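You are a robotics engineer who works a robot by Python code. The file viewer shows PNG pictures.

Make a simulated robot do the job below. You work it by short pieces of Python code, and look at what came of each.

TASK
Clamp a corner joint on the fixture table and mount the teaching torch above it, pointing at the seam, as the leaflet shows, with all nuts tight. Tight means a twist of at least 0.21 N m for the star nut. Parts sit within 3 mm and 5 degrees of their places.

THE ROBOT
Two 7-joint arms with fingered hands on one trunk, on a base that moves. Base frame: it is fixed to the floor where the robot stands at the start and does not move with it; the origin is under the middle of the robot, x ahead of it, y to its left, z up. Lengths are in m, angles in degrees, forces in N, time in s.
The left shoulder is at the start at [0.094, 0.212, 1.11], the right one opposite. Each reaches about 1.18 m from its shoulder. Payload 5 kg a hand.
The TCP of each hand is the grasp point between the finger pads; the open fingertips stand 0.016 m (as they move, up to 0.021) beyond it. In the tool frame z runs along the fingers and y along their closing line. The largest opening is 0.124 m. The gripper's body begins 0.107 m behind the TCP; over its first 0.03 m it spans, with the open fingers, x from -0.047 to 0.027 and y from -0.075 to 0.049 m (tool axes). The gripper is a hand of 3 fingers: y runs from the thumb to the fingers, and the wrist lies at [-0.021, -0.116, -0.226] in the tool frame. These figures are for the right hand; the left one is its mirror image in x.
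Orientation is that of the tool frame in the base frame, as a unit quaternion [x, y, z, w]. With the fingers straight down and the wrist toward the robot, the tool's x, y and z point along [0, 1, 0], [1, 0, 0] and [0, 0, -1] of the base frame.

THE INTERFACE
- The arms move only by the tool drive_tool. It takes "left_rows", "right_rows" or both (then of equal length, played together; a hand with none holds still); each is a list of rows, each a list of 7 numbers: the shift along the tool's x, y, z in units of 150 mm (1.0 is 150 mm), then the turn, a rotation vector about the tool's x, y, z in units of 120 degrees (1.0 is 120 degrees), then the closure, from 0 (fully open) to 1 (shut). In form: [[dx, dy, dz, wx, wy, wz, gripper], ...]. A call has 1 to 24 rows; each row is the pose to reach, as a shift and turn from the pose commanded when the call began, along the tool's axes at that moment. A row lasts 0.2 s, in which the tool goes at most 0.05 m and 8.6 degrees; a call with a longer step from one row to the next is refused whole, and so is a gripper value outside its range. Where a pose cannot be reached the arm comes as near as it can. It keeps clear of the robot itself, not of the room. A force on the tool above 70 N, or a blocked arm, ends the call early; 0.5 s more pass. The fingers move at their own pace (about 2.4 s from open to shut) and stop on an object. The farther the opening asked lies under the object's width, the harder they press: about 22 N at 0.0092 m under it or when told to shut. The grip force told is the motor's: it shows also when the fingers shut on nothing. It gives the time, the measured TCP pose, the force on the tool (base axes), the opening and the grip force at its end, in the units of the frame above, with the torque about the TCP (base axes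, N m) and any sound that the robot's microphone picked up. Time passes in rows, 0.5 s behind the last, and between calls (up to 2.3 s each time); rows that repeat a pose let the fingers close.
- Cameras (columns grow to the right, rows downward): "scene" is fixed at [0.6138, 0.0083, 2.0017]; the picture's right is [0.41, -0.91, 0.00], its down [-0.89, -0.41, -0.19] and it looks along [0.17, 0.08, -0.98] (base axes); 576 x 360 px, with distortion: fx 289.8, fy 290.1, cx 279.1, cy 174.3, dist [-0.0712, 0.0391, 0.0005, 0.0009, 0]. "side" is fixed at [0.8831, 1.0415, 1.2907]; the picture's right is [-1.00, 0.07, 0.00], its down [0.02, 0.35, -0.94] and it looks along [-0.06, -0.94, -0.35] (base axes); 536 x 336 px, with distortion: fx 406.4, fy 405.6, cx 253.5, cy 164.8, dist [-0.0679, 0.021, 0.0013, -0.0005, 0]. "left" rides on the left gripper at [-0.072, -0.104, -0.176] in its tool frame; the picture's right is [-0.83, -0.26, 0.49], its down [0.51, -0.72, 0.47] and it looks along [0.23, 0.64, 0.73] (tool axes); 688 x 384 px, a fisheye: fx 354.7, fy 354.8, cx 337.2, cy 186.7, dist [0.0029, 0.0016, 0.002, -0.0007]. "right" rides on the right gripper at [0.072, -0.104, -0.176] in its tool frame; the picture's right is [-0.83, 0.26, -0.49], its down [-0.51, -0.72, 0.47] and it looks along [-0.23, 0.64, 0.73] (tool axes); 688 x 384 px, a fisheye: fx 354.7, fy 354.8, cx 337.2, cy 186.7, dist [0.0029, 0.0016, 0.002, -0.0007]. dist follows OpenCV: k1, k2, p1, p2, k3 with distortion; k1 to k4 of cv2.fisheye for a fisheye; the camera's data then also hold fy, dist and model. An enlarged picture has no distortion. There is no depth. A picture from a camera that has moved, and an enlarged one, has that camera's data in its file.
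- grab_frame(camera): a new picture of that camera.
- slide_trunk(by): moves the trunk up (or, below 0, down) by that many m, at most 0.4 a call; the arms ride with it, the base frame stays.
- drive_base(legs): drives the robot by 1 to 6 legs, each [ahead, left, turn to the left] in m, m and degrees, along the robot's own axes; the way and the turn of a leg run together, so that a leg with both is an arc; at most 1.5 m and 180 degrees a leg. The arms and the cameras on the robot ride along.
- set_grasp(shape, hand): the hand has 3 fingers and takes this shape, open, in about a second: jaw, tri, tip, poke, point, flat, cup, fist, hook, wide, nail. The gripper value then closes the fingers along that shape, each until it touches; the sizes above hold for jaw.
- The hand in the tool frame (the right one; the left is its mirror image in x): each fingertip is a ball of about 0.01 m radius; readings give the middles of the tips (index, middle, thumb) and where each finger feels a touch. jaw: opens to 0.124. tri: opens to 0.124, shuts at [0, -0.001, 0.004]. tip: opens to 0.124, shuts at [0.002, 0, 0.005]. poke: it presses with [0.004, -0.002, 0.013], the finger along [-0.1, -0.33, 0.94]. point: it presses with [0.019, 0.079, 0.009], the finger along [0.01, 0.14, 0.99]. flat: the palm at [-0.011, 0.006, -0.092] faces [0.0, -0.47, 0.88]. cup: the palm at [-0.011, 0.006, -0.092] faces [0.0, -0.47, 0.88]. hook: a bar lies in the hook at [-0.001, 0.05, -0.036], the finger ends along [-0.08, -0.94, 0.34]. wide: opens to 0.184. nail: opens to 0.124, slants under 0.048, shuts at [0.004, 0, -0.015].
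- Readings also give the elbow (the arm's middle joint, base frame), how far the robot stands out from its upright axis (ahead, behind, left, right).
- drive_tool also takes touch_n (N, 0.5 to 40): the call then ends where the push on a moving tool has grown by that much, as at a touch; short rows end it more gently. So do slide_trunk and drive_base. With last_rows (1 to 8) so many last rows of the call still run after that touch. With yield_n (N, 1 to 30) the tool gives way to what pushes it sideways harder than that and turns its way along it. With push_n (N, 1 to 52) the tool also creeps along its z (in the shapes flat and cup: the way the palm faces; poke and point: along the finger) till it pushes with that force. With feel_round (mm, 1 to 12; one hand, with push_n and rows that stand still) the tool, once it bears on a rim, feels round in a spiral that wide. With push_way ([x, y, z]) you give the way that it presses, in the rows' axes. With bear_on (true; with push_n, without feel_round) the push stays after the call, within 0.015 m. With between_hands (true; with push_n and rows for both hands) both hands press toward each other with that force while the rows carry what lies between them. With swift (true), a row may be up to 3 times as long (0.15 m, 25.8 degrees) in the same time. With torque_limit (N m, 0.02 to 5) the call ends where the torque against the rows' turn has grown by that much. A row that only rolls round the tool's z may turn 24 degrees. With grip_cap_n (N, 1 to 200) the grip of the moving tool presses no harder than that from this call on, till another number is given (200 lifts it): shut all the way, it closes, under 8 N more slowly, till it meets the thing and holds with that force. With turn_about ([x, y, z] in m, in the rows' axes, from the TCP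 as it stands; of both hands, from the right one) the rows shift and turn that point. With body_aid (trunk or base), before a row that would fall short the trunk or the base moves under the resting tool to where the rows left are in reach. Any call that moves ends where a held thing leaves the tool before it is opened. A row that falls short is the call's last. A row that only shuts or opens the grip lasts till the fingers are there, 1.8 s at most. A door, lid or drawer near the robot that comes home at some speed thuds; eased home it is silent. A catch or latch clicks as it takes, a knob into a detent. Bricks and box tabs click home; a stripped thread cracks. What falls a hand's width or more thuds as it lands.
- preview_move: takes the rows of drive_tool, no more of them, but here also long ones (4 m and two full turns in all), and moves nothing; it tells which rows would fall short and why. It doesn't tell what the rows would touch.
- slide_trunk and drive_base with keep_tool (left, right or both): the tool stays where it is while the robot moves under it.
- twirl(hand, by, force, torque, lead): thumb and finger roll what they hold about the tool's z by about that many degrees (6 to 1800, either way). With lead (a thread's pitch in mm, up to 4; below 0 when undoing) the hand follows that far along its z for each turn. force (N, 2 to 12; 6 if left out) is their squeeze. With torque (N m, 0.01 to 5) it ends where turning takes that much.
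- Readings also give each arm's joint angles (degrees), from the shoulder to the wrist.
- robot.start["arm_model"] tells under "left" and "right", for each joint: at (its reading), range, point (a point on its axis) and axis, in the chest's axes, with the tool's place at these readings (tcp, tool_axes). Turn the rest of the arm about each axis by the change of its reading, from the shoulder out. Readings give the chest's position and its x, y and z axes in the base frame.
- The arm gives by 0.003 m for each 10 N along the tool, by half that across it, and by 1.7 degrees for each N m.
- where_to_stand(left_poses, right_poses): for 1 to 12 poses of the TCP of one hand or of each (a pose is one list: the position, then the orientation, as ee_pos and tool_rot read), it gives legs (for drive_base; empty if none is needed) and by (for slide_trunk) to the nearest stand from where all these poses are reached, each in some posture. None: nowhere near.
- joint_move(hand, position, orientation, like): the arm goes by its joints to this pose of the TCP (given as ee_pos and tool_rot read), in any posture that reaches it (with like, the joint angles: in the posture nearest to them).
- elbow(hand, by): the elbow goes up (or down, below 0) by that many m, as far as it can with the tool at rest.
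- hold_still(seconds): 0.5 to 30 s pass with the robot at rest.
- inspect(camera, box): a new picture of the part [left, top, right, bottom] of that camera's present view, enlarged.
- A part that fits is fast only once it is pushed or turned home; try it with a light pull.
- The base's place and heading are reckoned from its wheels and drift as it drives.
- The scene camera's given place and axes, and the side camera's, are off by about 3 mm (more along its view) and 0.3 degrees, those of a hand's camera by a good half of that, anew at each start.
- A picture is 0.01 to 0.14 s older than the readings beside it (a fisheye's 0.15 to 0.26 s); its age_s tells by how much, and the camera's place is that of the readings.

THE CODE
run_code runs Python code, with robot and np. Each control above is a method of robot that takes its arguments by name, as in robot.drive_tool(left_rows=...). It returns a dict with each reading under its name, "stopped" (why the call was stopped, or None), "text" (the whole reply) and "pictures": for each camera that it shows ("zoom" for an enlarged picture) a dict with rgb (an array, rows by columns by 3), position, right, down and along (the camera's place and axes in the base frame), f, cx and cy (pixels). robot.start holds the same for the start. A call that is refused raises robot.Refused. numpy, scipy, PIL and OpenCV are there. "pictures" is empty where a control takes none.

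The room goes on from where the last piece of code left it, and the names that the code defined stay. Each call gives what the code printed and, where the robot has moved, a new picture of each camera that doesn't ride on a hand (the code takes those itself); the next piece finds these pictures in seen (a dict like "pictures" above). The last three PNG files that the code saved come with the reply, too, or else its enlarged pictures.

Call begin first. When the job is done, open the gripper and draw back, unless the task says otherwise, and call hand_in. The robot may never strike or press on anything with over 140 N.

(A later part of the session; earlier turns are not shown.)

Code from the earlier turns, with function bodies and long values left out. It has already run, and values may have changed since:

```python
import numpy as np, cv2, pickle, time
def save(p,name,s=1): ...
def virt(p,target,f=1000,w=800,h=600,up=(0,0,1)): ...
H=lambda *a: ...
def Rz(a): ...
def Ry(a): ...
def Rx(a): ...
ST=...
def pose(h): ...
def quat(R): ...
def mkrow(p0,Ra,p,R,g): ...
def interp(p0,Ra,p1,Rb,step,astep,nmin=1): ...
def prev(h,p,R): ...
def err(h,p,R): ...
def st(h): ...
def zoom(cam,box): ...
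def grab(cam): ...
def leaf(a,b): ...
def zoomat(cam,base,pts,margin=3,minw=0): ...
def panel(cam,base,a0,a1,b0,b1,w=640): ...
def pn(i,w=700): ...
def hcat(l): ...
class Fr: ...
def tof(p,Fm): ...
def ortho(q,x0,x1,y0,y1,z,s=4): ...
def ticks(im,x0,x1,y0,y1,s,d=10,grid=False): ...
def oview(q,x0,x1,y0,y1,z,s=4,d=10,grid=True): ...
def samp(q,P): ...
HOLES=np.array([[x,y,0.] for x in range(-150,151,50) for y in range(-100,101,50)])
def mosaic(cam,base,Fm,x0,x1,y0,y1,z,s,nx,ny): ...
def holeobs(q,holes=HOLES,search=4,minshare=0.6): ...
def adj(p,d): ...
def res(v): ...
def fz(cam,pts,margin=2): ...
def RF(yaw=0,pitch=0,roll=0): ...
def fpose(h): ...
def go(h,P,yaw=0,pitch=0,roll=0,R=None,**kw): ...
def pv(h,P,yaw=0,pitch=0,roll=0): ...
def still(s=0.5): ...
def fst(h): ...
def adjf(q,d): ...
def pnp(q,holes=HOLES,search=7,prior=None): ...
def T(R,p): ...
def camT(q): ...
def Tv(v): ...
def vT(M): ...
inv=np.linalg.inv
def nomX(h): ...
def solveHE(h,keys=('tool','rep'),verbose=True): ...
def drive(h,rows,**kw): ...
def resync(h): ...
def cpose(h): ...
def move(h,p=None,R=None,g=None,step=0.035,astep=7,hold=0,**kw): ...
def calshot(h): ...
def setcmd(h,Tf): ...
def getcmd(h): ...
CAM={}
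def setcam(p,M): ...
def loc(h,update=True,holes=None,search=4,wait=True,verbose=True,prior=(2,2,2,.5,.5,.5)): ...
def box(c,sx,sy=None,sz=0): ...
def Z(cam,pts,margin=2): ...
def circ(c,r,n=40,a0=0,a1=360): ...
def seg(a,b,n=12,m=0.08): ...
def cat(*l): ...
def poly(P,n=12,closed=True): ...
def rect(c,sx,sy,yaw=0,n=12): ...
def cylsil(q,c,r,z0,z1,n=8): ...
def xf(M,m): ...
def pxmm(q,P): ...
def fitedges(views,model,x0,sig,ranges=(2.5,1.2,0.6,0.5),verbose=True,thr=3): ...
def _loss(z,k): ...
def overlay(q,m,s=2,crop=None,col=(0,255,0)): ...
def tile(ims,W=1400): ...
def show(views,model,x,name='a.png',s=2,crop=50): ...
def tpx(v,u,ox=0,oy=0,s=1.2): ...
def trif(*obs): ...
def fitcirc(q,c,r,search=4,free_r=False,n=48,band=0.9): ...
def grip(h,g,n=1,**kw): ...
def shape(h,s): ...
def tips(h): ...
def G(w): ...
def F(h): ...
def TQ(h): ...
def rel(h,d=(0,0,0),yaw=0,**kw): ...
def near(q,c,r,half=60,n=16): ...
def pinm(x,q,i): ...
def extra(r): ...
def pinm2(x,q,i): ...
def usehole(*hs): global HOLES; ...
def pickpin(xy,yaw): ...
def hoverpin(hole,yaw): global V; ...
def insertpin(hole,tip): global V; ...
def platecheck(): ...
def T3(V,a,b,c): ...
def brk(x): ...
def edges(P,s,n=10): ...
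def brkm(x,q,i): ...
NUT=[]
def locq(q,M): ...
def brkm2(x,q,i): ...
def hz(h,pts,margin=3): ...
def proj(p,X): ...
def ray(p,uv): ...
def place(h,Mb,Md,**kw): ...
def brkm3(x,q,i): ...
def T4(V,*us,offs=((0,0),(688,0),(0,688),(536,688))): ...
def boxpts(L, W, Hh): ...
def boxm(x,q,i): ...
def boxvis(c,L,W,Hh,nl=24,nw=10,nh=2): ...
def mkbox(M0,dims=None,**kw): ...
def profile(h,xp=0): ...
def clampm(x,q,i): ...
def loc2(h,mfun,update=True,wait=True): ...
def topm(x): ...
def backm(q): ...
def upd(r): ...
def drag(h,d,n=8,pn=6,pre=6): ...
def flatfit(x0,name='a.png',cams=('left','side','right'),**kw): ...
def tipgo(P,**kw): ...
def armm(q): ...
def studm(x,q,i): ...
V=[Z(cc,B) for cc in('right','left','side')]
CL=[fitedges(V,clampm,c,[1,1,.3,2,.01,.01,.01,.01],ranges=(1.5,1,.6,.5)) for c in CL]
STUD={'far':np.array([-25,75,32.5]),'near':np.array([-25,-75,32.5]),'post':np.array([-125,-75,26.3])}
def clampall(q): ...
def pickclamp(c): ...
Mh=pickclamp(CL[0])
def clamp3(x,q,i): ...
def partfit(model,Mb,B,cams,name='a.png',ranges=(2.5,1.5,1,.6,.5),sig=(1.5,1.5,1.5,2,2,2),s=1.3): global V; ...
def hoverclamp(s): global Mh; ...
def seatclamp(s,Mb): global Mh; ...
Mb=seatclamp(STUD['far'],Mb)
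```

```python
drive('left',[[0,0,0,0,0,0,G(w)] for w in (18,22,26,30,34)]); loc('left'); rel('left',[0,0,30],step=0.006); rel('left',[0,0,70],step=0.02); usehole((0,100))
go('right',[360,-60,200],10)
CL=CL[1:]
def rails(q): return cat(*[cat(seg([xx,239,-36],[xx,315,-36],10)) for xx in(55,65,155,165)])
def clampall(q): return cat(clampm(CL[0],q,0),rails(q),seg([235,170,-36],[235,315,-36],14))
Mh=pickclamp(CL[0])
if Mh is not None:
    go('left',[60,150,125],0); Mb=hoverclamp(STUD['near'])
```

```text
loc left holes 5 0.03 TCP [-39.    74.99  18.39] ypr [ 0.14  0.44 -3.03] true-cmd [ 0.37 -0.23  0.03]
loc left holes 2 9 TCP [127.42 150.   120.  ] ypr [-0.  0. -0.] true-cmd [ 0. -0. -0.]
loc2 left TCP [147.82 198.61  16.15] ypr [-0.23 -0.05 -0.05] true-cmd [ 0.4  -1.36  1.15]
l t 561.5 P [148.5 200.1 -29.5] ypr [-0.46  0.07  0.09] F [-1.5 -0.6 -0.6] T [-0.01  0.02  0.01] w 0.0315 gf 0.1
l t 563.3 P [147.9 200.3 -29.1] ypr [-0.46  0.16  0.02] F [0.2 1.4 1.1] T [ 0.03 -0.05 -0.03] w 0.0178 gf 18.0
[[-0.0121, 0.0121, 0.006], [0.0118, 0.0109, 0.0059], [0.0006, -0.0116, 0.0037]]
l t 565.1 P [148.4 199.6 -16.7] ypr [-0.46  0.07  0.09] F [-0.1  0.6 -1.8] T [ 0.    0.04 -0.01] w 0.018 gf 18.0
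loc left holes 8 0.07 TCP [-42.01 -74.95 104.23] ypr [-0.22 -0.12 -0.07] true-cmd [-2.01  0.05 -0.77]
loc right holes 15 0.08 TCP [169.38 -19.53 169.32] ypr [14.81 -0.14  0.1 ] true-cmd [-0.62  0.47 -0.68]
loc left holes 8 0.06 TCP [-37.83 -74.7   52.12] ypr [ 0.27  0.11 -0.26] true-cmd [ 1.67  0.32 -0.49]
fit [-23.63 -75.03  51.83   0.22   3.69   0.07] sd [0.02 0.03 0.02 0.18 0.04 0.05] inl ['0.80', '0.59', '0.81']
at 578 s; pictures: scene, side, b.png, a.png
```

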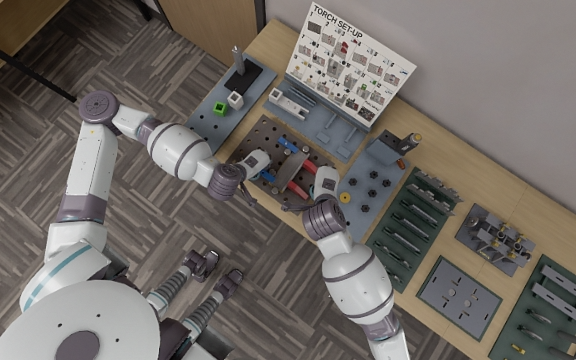

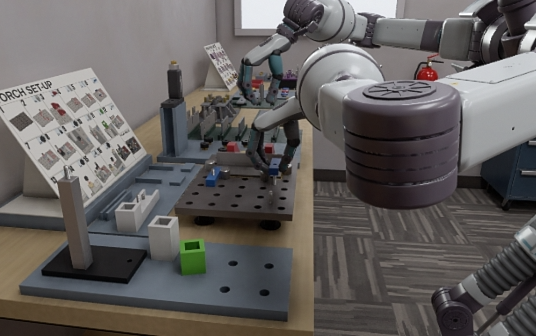

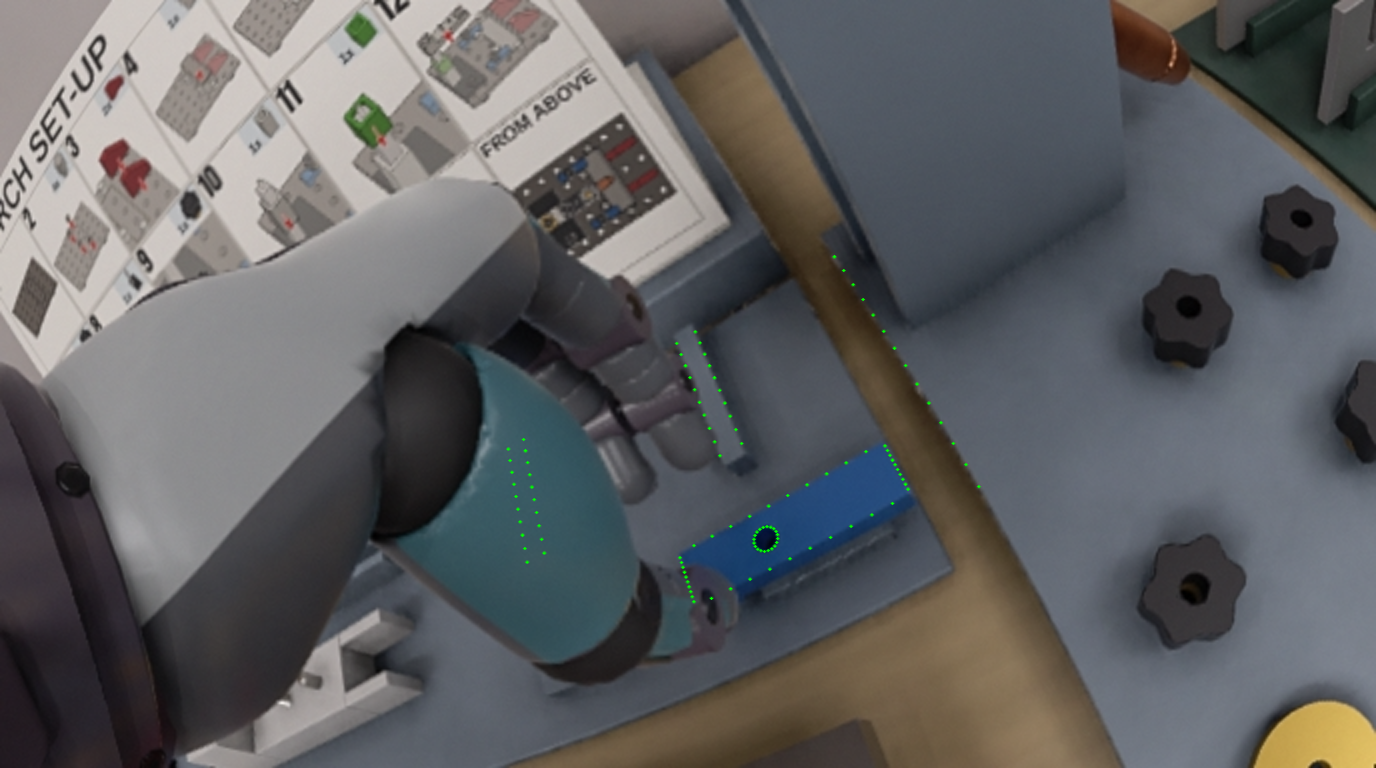

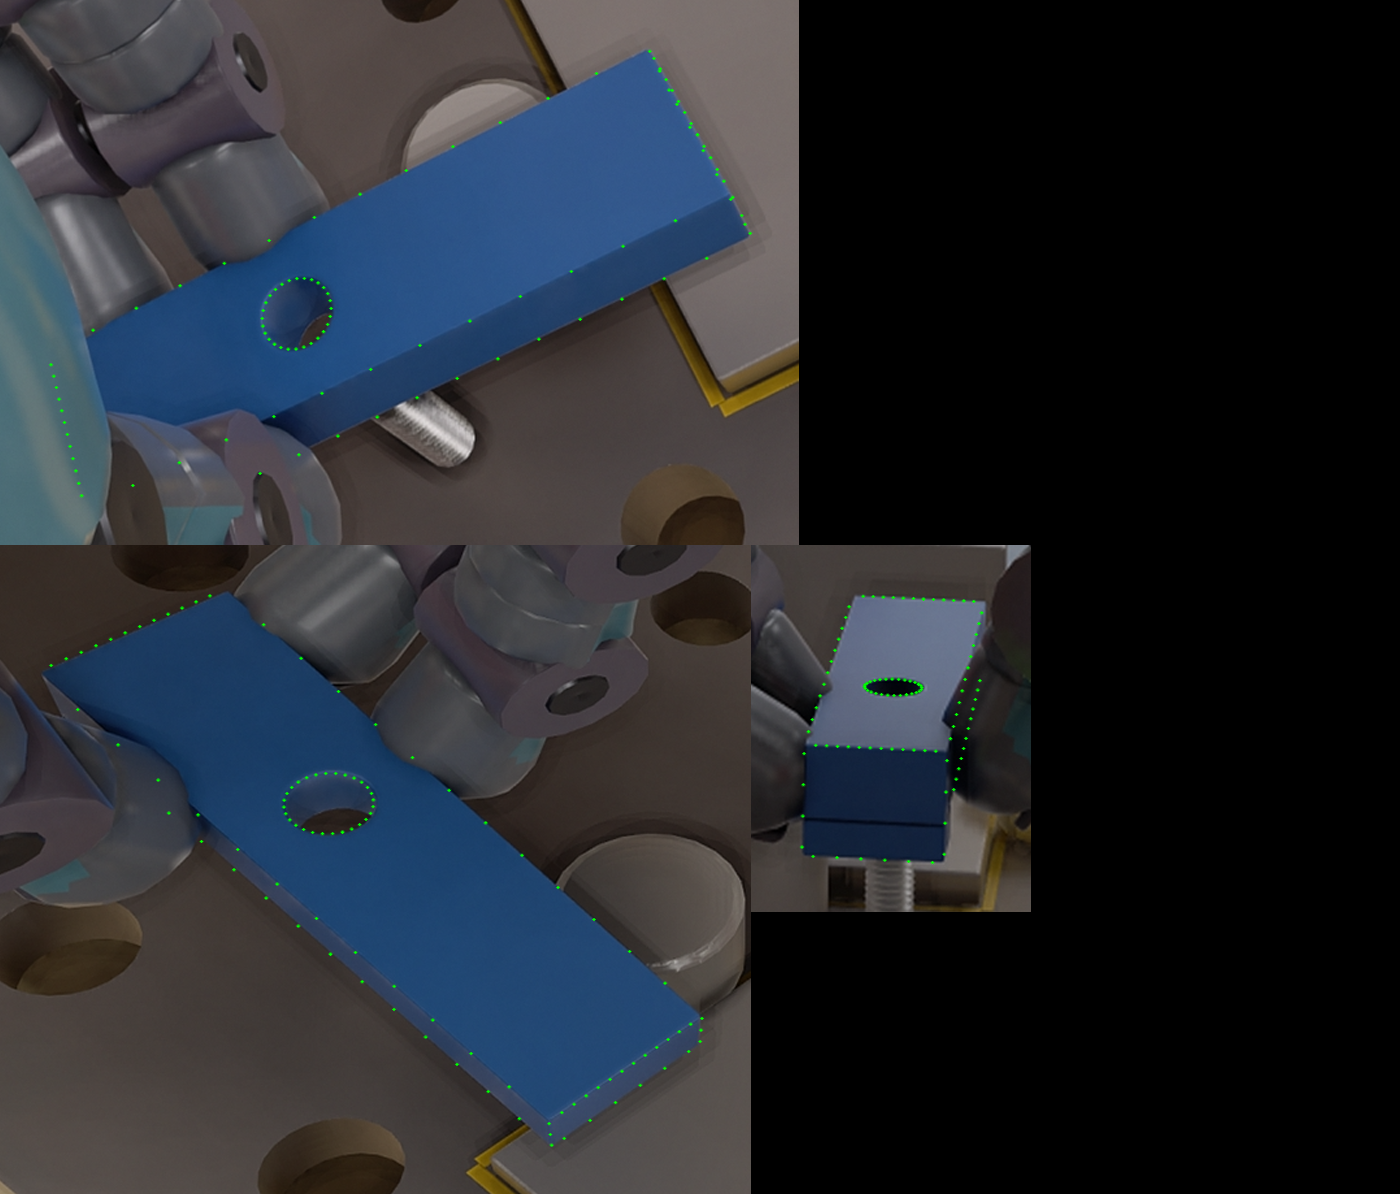

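```python
Mb=seatclamp(STUD['near'],Mb)
```

```text
loc left holes 7 0.09 TCP [-39.68 -74.1   47.74] ypr [ 0.31  0.04 -3.5 ] true-cmd [-0.49  0.56  0.36]
fit [-25.21 -74.16  48.3    0.31   0.56   0.68] sd [0.02 0.02 0.03 0.16 0.04 0.05] inl ['0.78', '0.55', '0.85']
STOP stopped in row 21 (left hand): the force on the tool changed by as much as was asked; the commanded pose now lies on the row's line, as far along as the tool got
l t 586.9 P [-39.2 -75.2  16.1] ypr [-0.82 -0.45 -4.21] F [-0.3  0.4  1. ] T [ 0.06 -0.05  0.02] w 0.0176 gf 18.0
[[-0.0123, 0.0104, 0.0049], [0.0122, 0.0095, 0.0036], [-0.0001, -0.0111, 0.003]]
loc left holes 6 0.03 TCP [-39.75 -75.44  17.21] ypr [-0.64 -0.54 -4.33] true-cmd [-0.47 -0.25  1.15]
[-25.2899 -75.7439  17.9766  -0.2786  -0.2677  -0.2661]
fit [-25.12 -75.59  17.89  -0.16   0.14   0.13] sd [0.02 0.02 0.02 0.17 0.04 0.04] inl ['0.73', '0.53', '0.67']
at 587 s; pictures: scene, side, a.png
```

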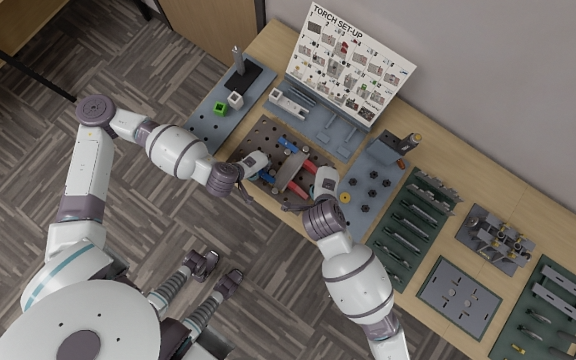

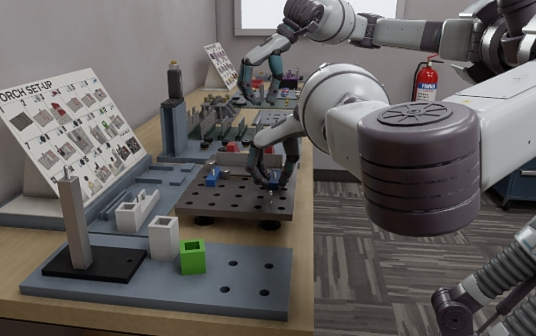

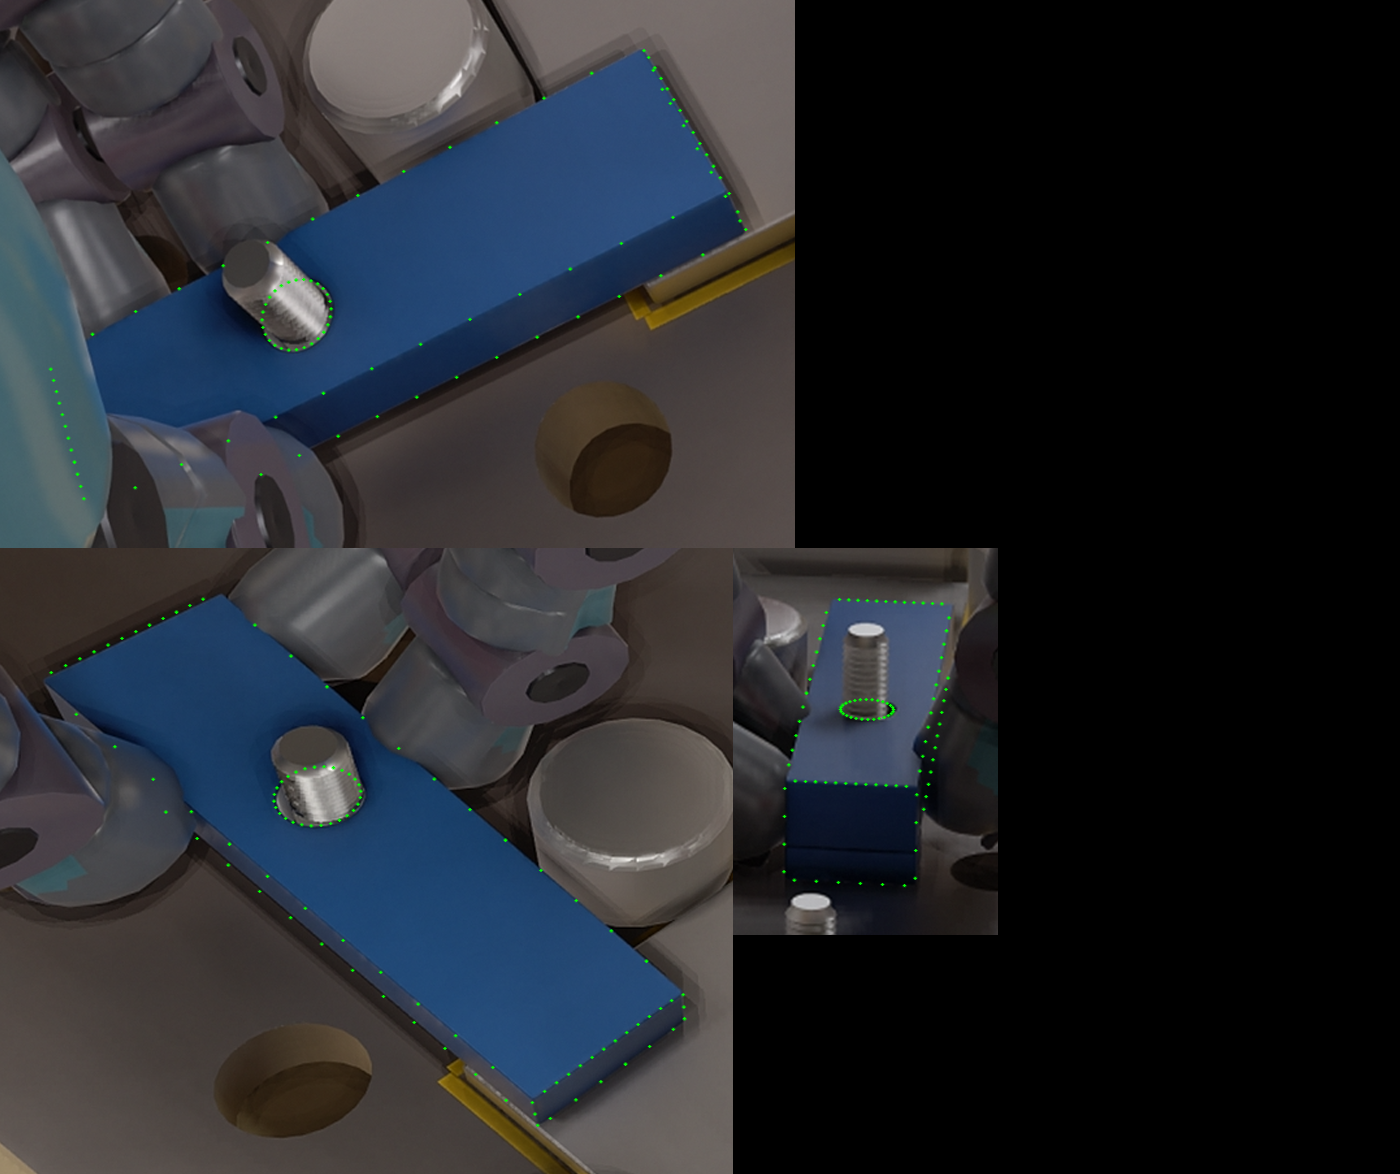

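```python
drive('left',[[0,0,0,0,0,0,G(w)] for w in (20,23,26,30,33)]); loc('left'); rel('left',[0,0,30],step=0.006); rel('left',[0,0,80],step=0.02); usehole((0,-100))
go('left',[-190,-60,170],-15); loc('left')
shape('right','tip'); go('right',[330,60,120],0,g=G(44)); q=loc('right'); save(q,'b.png',2)
B=box([273.5,112.4,-22],22,22,14); V=[Z(c,B) for c in('right','scene','side','left')]
save(tile([oview(v,250,298,88,136,-14.5,12,10) for v in V[:2]]+[overlay(V[0],None,1),overlay(V[2],None,1.3)]),'a.png')
```

```text
loc left holes 5 0.05 TCP [-39.73 -75.42  17.2 ] ypr [-0.63 -0.56 -4.4 ] true-cmd [-0.46 -0.23  1.15]
loc left holes 18 0.09 TCP [-190.11  -60.59  169.76] ypr [-14.8    0.14  -0.06] true-cmd [-0.11 -0.59 -0.24]
loc right holes 4 0.04 TCP [330.  60. 120.] ypr [0. 0. 0.] true-cmd [0. 0. 0.]
at 598 s; pictures: scene, side, b.png, a.png
```

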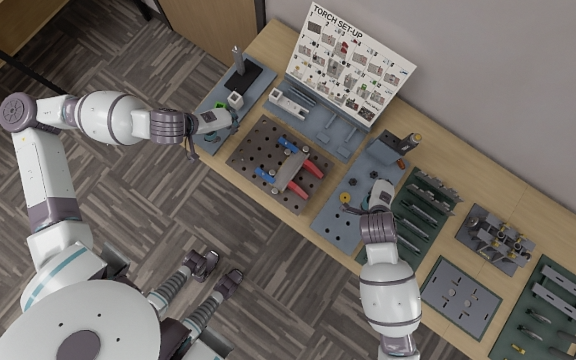

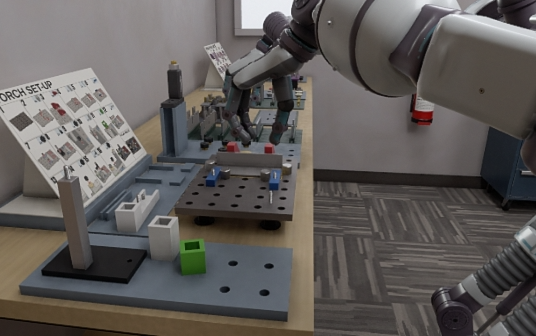

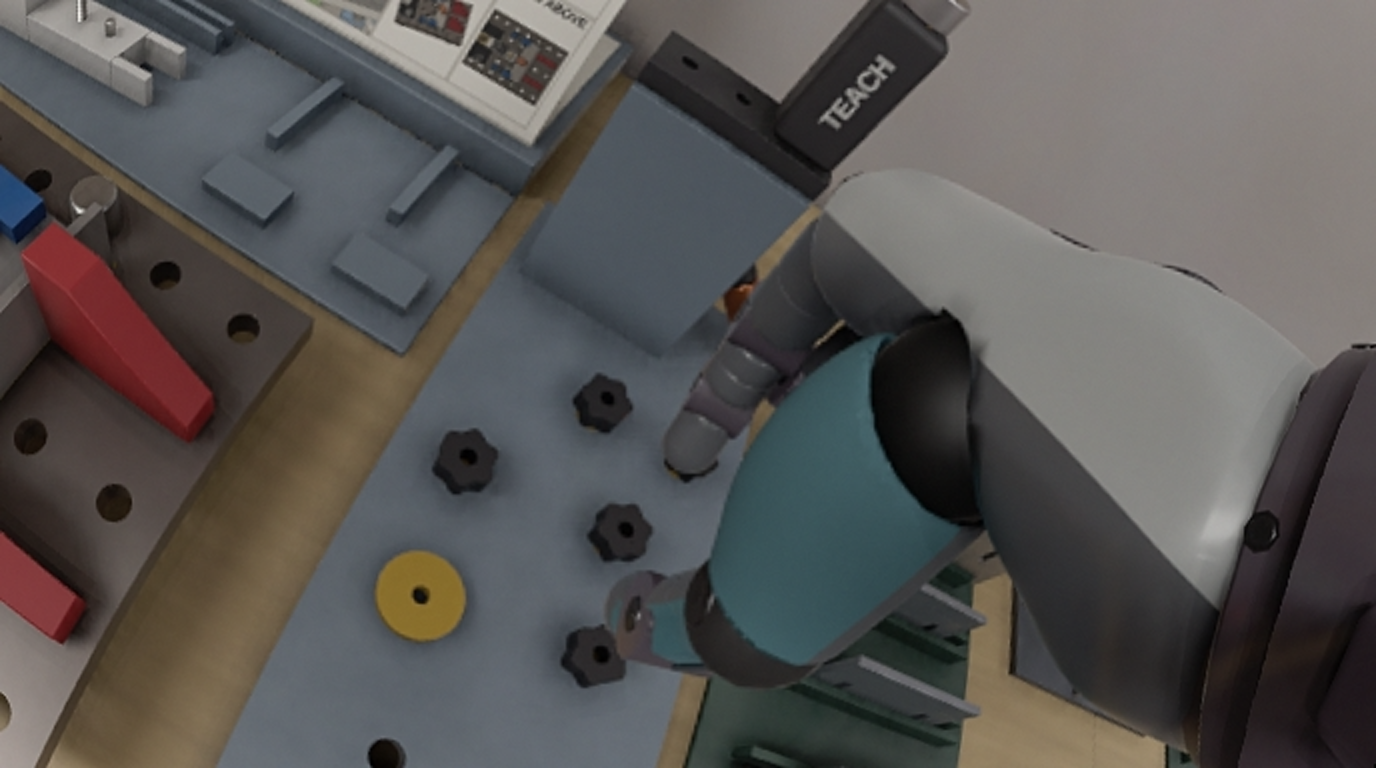

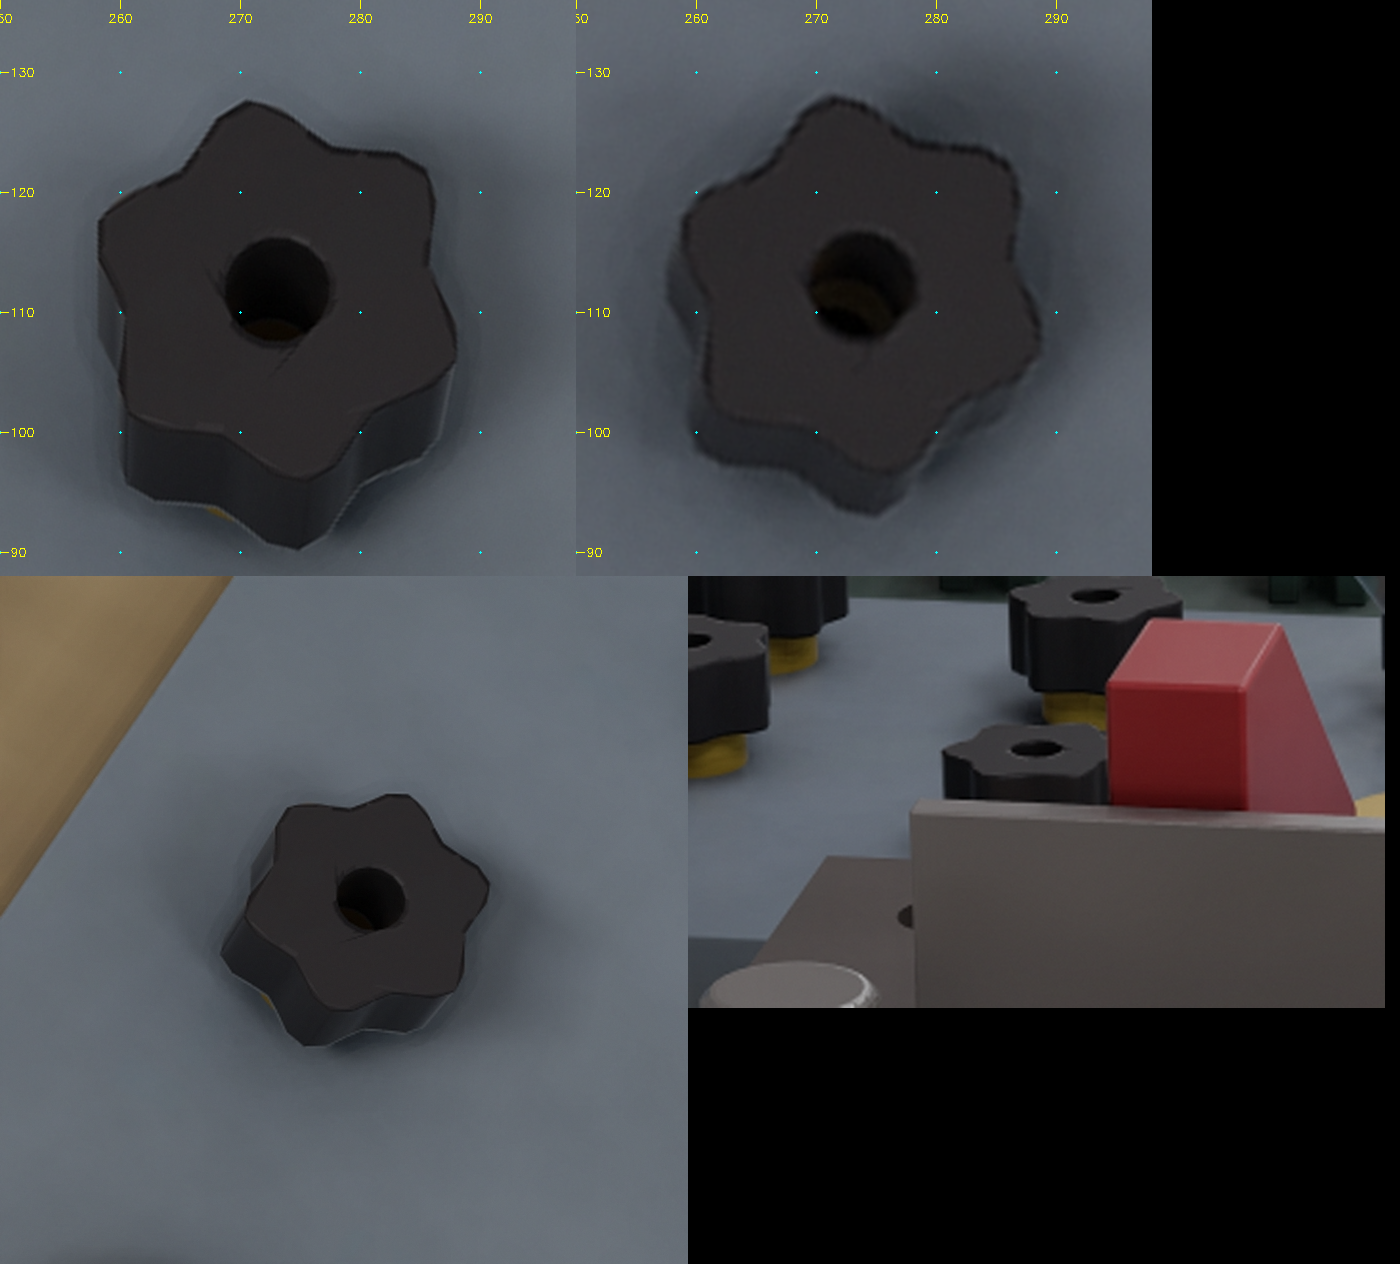

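```python
def star(phi,z=0,n=60):
    th=np.radians((np.arange(n)+.5)*360/n); f=lambda t:12.8+3.2*np.abs(np.cos(3*t))**1.4
    P=lambda t:np.c_[f(t)*np.cos(t+np.radians(phi)),f(t)*np.sin(t+np.radians(phi)),np.full(n,z)]
    d=P(th+1e-3)-P(th-1e-3); return P(th),d/np.linalg.norm(d,axis=1,keepdims=True)
def nutm(x,q,i): return xf(T(np.eye(3),x[:3]),cat(star(x[3]),circ([0,0,0],4.45,24)))
def lobe(q,c):
    ph=np.arange(0,60,2.); sc=[]
    for a in ph:
        P=star(a)[0]; e=P/np.linalg.norm(P,axis=1,keepdims=True)
        sc.append(np.nansum(np.sqrt(np.linalg.norm(samp(q,c+P+e*.5)-samp(q,c+P-e*.5),axis=-1))))
    return ph[np.argmax(sc)]
go('right',[520,-100,230],0); go('left',[120,20,170],-20); loc('left')
NUTS=[]
for c in NUT[:5]:
    c=np.array([c[0],c[1],-14.2]); V=[Z(k,box(c,20,20,8)) for k in('scene','left')]
    x=fitedges(V,nutm,[*c,lobe(V[0],c)],[1,1,.3,4],ranges=(1.2,.8,.5)); NUTS.append(x)
show(V,nutm,x,s=2)
V=[Z(k,box(NUT[5],26,26,8)) for k in('scene','left')]
def washm(x,q,i): return cat(circ(x[:3],x[3],48),circ(x[:3],x[4],24))
WASH=fitedges(V,washm,[*NUT[5],21,4.4],[1,1,1,1,.5],ranges=(1.5,.8,.5))
go('left',[-190,-60,170],-15); loc('left')
```

```text
loc left holes 5 0.05 TCP [120.77  18.7  168.53] ypr [-19.85   0.46  -0.16] true-cmd [ 0.77 -1.3  -1.47]
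fit [273.56 112.   -13.5   39.08] sd [0.05 0.06 0.15 0.33] inl ['0.79', '0.38']
fit [370.24  53.36 -13.81  34.04] sd [0.06 0.05 0.13 0.29] inl ['0.75', '0.31']
fit [361.01 119.41 -13.74  26.05] sd [0.05 0.06 0.14 0.28] inl ['0.64', '0.33']
fit [325.43 185.13 -13.83  12.36] sd [0.05 0.07 0.16 0.36] inl ['0.68', '0.14']
fit [385.34 186.57 -14.09  47.53] sd [0.06 0.07 0.16 0.32] inl ['0.63', '0.17']
fit [283.95  44.1  -28.31  20.94   4.39] sd [0.05 0.07 0.26 0.02 0.03] inl ['1.00', '0.24']
loc left holes 19 0.09 TCP [-191.29  -58.58  173.89] ypr [-15.49  -0.32   0.12] true-cmd [-1.29  1.42  3.89]
at 606 s; pictures: scene, side, a.png
```

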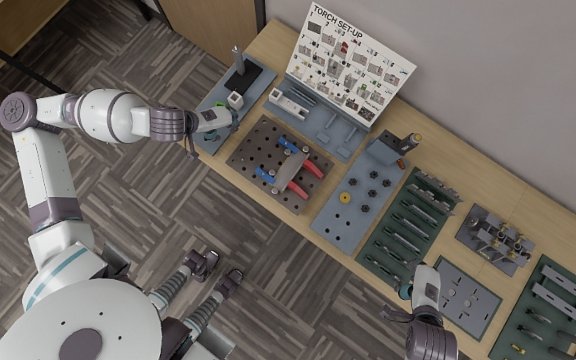

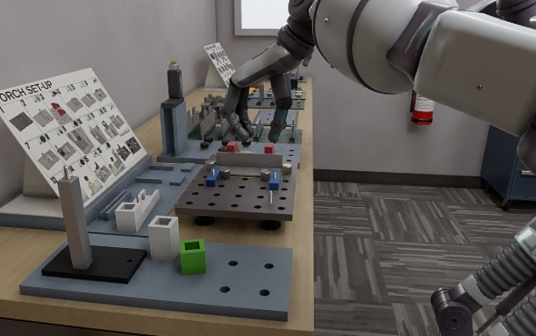

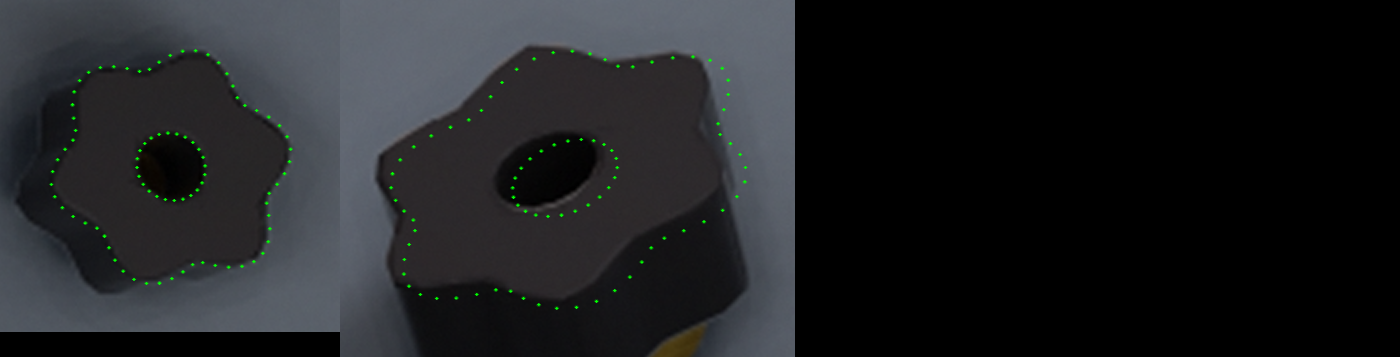

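```python
from matplotlib.path import Path as MPath
HMASK={'left':MPath([(0,170),(130,120),(215,80),(275,90),(330,130),(368,210),(385,300),(400,384),(0,384)]),
       'right':MPath([(688,165),(560,112),(470,76),(405,88),(345,135),(305,215),(290,300),(275,384),(688,384)])}
EXTRA={}
EXTRA['plate']=poly([[-175,-125,0],[175,-125,0],[175,125,0],[-175,125,0]],30)
for k,y in(('b1',50.2),('b2',-49.6)): EXTRA[k]=xf(T(np.eye(3),[76.1,y,0]),edges(brk([19.7,62,30,87.4,15]),'cd ce df eg fh gh',8))
EXTRA['trayholes']=cat(*[circ([a,b,-36],8.65,16) for a,b in[(300,-30),(350,-30),(300,-100),(350,-100),(-310,-25),(-385,-25),(-310,-90),(-385,-90)]])
for i,x in enumerate(NUTS): x[2]=-14.1; EXTRA['nut%d'%i]=nutm(x,None,0)
EXTRA['wash']=washm(WASH,None,0)
def world(h):
    def f(q):
        m=cat(*[circ(hh,8,16) for hh in HOLES],*EXTRA.values()); k=~HMASK[h].contains_points(proj(q,m[0]))&((m[0]-q['position'])@q['along']>20); return m[0][k],m[1][k]
    return f
def locw(h,update=True,dbg=None):
    q,m0=loc2(h,world(h),update=update)
    if dbg: save(overlay(q,m0,2),dbg)
    return q
def nutyaw(x,want):
    c=[x[3]+30-90+60*k for k in range(-4,5)]; return min(c,key=lambda a:abs(a-want))
def overnut(i,want,z=20):
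    x=NUTS[i]; yaw=nutyaw(x,want); P=np.r_[x[:2],0]-RF(yaw)@np.array([0.7,0,0]); h='right'
    go(h,P+[0,0,120],yaw,g=G(40)); locw(h); go(h,P+[0,0,z],yaw,step=0.02); locw(h,dbg='b.png'); return P,yaw
P,yaw=overnut(0,30); print(yaw,tips('right'))
```

```text
Traceback (most recent call last):
  File "code80", line 2, in <module>
    from matplotlib.path import Path as MPath
ModuleNotFoundError: No module named 'matplotlib'
at 606 s; pictures: none, as the robot has not moved
```

```python
HMASK={}
for h,pl in {'left':[(0,170),(130,120),(215,80),(275,90),(330,130),(368,210),(385,300),(400,384),(0,384)],'right':[(688,165),(560,112),(470,76),(405,88),(345,135),(305,215),(290,300),(275,384),(688,384)]}.items():
    HMASK[h]=cv2.fillPoly(np.zeros((385,689),np.uint8),[np.array(pl,np.int32)],1)
EXTRA={}
EXTRA['plate']=poly([[-175,-125,0],[175,-125,0],[175,125,0],[-175,125,0]],30)
for k,y in(('b1',50.2),('b2',-49.6)): EXTRA[k]=xf(T(np.eye(3),[76.1,y,0]),edges(brk([19.7,62,30,87.4,15]),'cd ce df eg fh gh',8))
EXTRA['trayholes']=cat(*[circ([a,b,-36],8.65,16) for a,b in[(300,-30),(350,-30),(300,-100),(350,-100),(-310,-25),(-385,-25),(-310,-90),(-385,-90)]])
for i,x in enumerate(NUTS): x[2]=-14.1; EXTRA['nut%d'%i]=nutm(x,None,0)
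EXTRA['wash']=washm(WASH,None,0)
def world(h):
    def f(q):
        m=cat(*[circ(hh,8,16) for hh in HOLES],*EXTRA.values()); uv=np.clip(np.nan_to_num(proj(q,m[0])),0,[688,384]).astype(int)
        k=(HMASK[h][uv[:,1],uv[:,0]]==0)&((m[0]-q['position'])@q['along']>20); return m[0][k],m[1][k]
    return f
def locw(h,update=True,dbg=None):
    q,m0=loc2(h,world(h),update=update)
    if dbg: save(overlay(q,m0,2),dbg)
    return q
def nutyaw(x,want):
    c=[x[3]+30-90+60*k for k in range(-4,5)]; return min(c,key=lambda a:abs(a-want))
def overnut(i,want,z=20):
    x=NUTS[i]; yaw=nutyaw(x,want); P=np.r_[x[:2],0]-RF(yaw)@np.array([0.7,0,0]); h='right'
    go(h,P+[0,0,120],yaw,g=G(40)); locw(h); go(h,P+[0,0,z],yaw,step=0.02); locw(h,dbg='b.png'); return P,yaw
P,yaw=overnut(0,30); print(yaw,tips('right'))
```

```text
loc2 right TCP [274.63 112.46 120.35] ypr [39.03 -0.28  0.07] true-cmd [0.53 0.02 0.35]
loc2 right TCP [274.12 112.39  20.7 ] ypr [38.94  0.1   0.14] true-cmd [ 0.02 -0.05  0.7 ]
39.077980689782066 [[0.8, 30.1, 4.9], [-13.0, -3.8, -57.0], [0.2, -31.2, 4.2]]
at 612 s; pictures: scene, side, b.png
```

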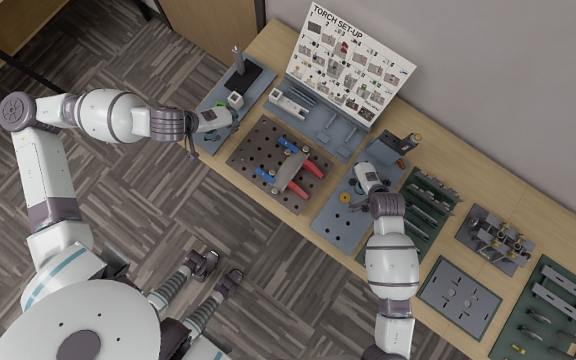

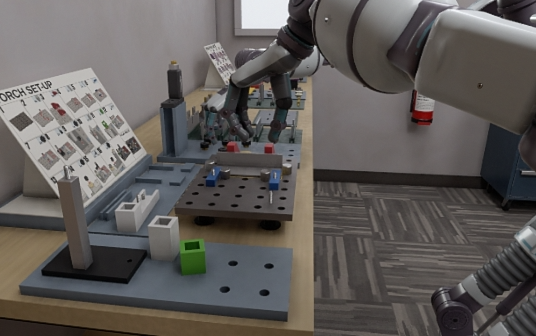

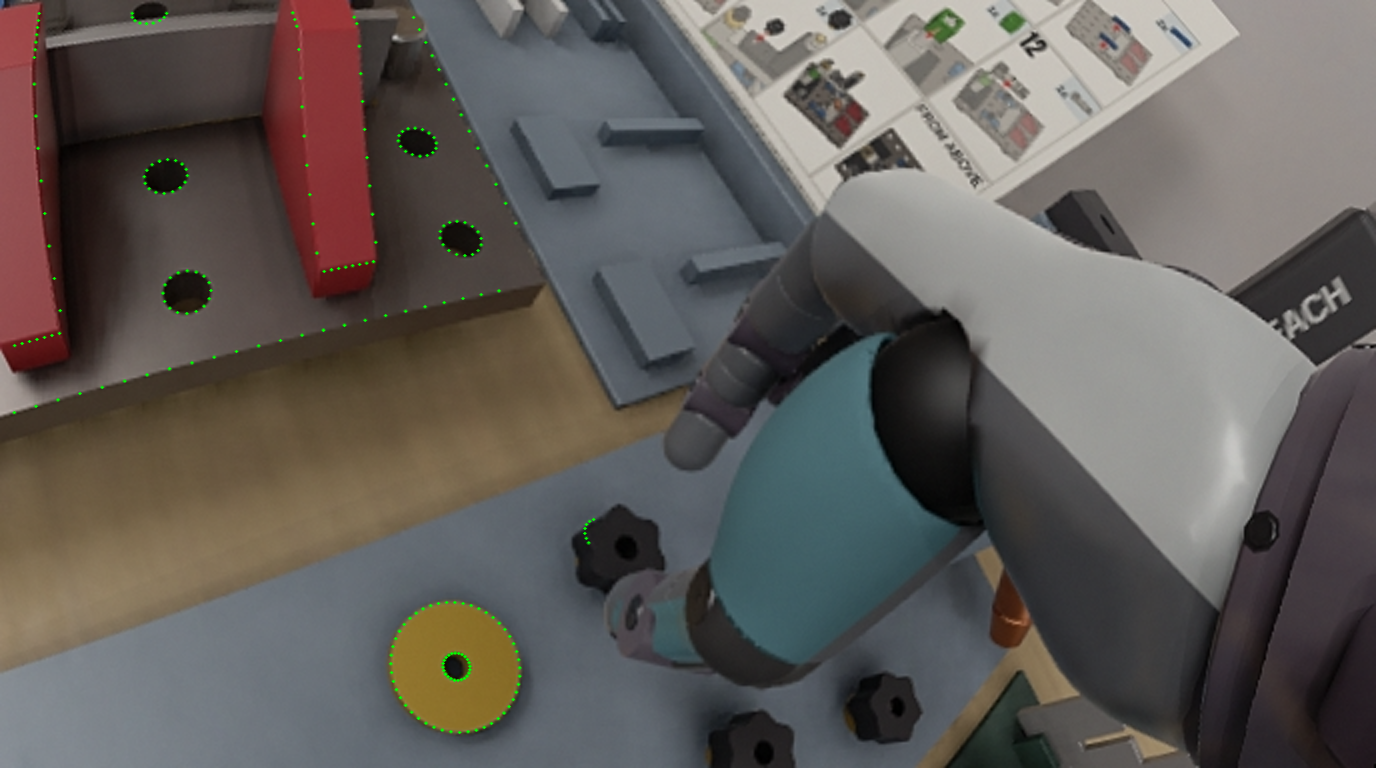

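```python
def picknut(i,P,yaw):
    h='right'; r=go(h,P+[0,0,-16.3],yaw,step=0.004,touch_n=3)
    if r['stopped']: return None
    grip(h,1,4,grip_cap_n=12); still(); fst(h); print(ST.get('right_touch'),tips(h))
    x=NUTS[i]; Mh=inv(getcmd(h))@T(Rz(x[3]),x[:3]); EXTRA.pop('nut%d'%i)
    rel(h,[0,0,15],step=0.004); rel(h,[0,0,125],step=0.02); fst(h); return Mh
def nut3(x,q,i):
    M=Tv(x[:6]); ql=locq(q,M); c=ql['position']; m=[star(0),circ([0,0,0],4.45,24)]
    c0=locq(q,NM0)['position']; sb=star(0,-KH); k=(sb[0][:,:2]@c0[:2])/np.linalg.norm(c0[:2])>5; m.append((sb[0][k],sb[1][k]))
    if np.hypot(*c0[:2])>1.2*c0[2]: m+=[near(ql,[0,0,-22],HR,70),cylsil(ql,[0,0],HR,-21.5,-18,4)]
    return xf(M,cat(*m))
KH=14; HR=9
def nutfit(Mb,cams=('right','left','side'),**kw):
    global NM0
    NM0=Mb.copy(); M=partfit(nut3,Mb,box([0,0,-12],22,22,18),cams,sig=(1.5,1.5,1.5,3,3,4),**kw)
    print('axis tilt',np.round(np.degrees(M[:2,2]),2),'bottom',np.round(M[:3,3]-22*M[:3,2],2)); return M
Mh=picknut(0,P,yaw)
if Mh is not None:
    go('right',[-25,75,125],60,step=0.025); locw('right'); go('right',[-25,75,60],60,step=0.012); locw('right'); loc('left')
    Mb=nutfit(CAM['right'][2]@Mh,s=2)
```

```text
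r t 616.6 P [273.8 112.9 -17.5] ypr [39.03  0.31 -0.08] F [-0.1  0.4  0.2] T [-0.02 -0.04  0.03] w 0.0262 gf 12.1
[[0.0021, 0.0147, 0.0054], None, [-0.0009, -0.0152, 0.0032]] [[2.0, 21.3, 5.6], [-12.5, -2.7, -70.7], [0.0, -23.4, 3.5]]
r t 619.8 P [274.2 112.6 124. ] ypr [39.03  0.26  0.02] F [ 0.8 -0.4 -0.3] T [0.02 0.   0.  ] w 0.0262 gf 11.5
loc2 right TCP [-24.99  73.62 123.76] ypr [60.18  0.29 -0.28] true-cmd [ 0.01 -1.38 -1.24]
loc2 right TCP [-24.69  74.59  60.27] ypr [60.16 -0.07 -0.18] true-cmd [ 0.31 -0.41  0.27]
loc left holes 18 0.09 TCP [-190.65  -57.97  173.72] ypr [-15.51  -0.45   0.15] true-cmd [ 0.63  0.6  -0.17]
fit [-25.29  73.93  63.02  -1.68   2.74  61.89] sd [0.03 0.03 0.04 0.2  0.21 0.31] inl ['0.59', '0.62', '0.54']
axis tilt [1.42 2.71] bottom [-25.84  72.89  41.05]
at 626 s; pictures: scene, side, a.png
```

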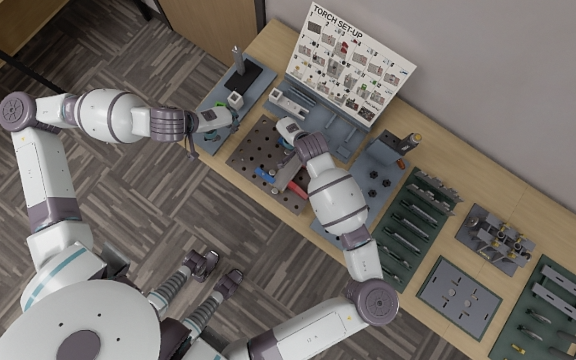

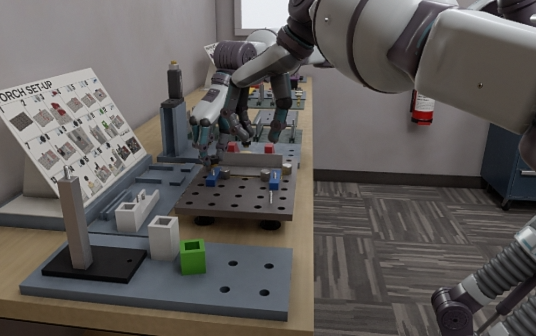

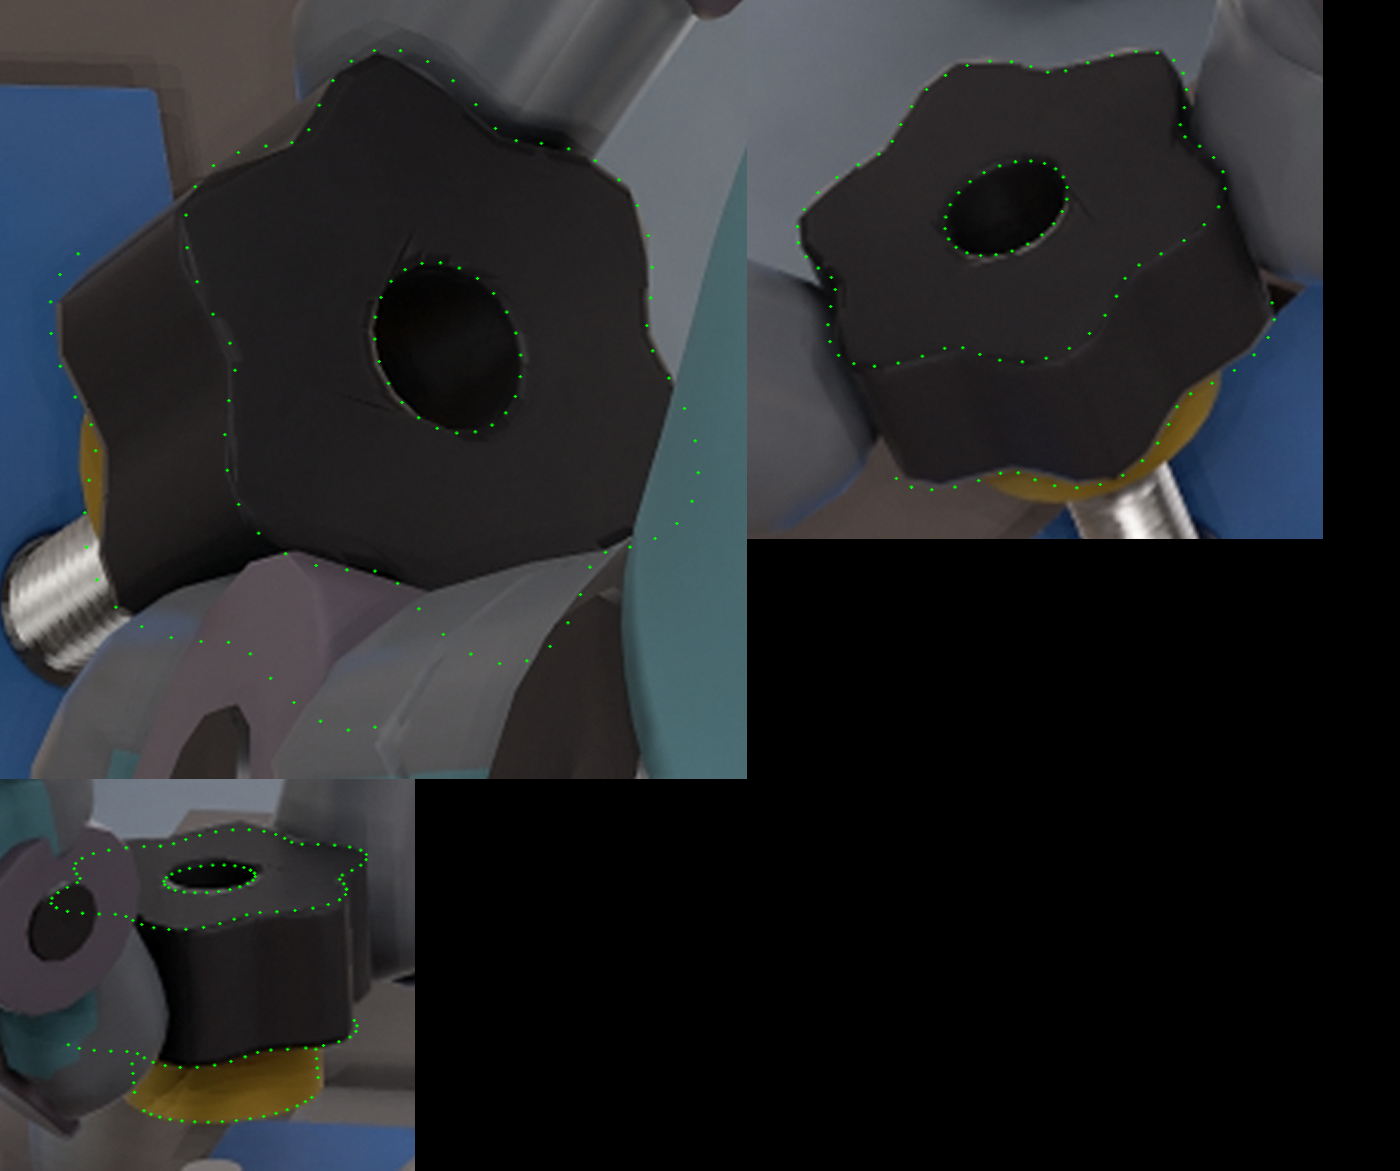

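```python
HR=9.9; KH=13.7
Mb=nutfit(Mb,s=2,ranges=(1.2,.8,.5)); Mh=inv(CAM['right'][2])@Mb
def yawof(M): return np.degrees(np.arctan2(M[1,0],M[0,0]))
s=STUD['far']
place('right',Mb,T(Rz(yawof(Mb)),[s[0],s[1],s[2]+22+3]),step=0.002,astep=1); locw('right')
Mb=nutfit(CAM['right'][2]@Mh,s=2,ranges=(1.2,.8,.5)); Mh=inv(CAM['right'][2])@Mb
place('right',Mb,T(Rz(yawof(Mb)),[s[0],s[1],s[2]+22+2]),step=0.001,astep=1)
r=rel('right',[0,0,-10],step=0.0007,touch_n=2.5); still(); fst('right'); locw('right',update=False)
Mb=nutfit(CAM['right'][2]@Mh,s=2,ranges=(1.2,.8,.5))
```

```text
fit [-25.14  73.83  63.24  -1.13   0.51  62.23] sd [0.03 0.04 0.04 0.18 0.19 0.29] inl ['0.61', '0.60', '0.65']
axis tilt [-0.14  1.17] bottom [-25.09  73.38  41.25]
loc2 right TCP [-24.94  76.13  54.58] ypr [60.16  0.46 -0.95] true-cmd [-0.38  0.32  0.04]
fit [-25.41  75.46  57.4   -0.14  -0.44  62.07] sd [0.03 0.04 0.04 0.19 0.21 0.3 ] inl ['0.66', '0.56', '0.59']
axis tilt [-0.43 -0.1 ] bottom [-25.25  75.5   35.4 ]
r t 632.3 P [-25.4  75.1  43. ] ypr [60.07  0.86 -0.66] F [ 1.3  0.2 -0.5] T [-0.01  0.01  0.01] w 0.0262 gf 11.9
loc2 right TCP [-24.83  75.33  43.36] ypr [60.18  1.06 -0.68] true-cmd [-0.28 -0.34 -0.32]
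fit [-25.24  74.49  46.33   0.44   0.39  61.91] sd [0.04 0.03 0.03 0.19 0.19 0.3 ] inl ['0.62', '0.60', '0.64']
axis tilt [ 0.53 -0.17] bottom [-25.44  74.55  24.33]
at 633 s; pictures: scene, side, a.png
```

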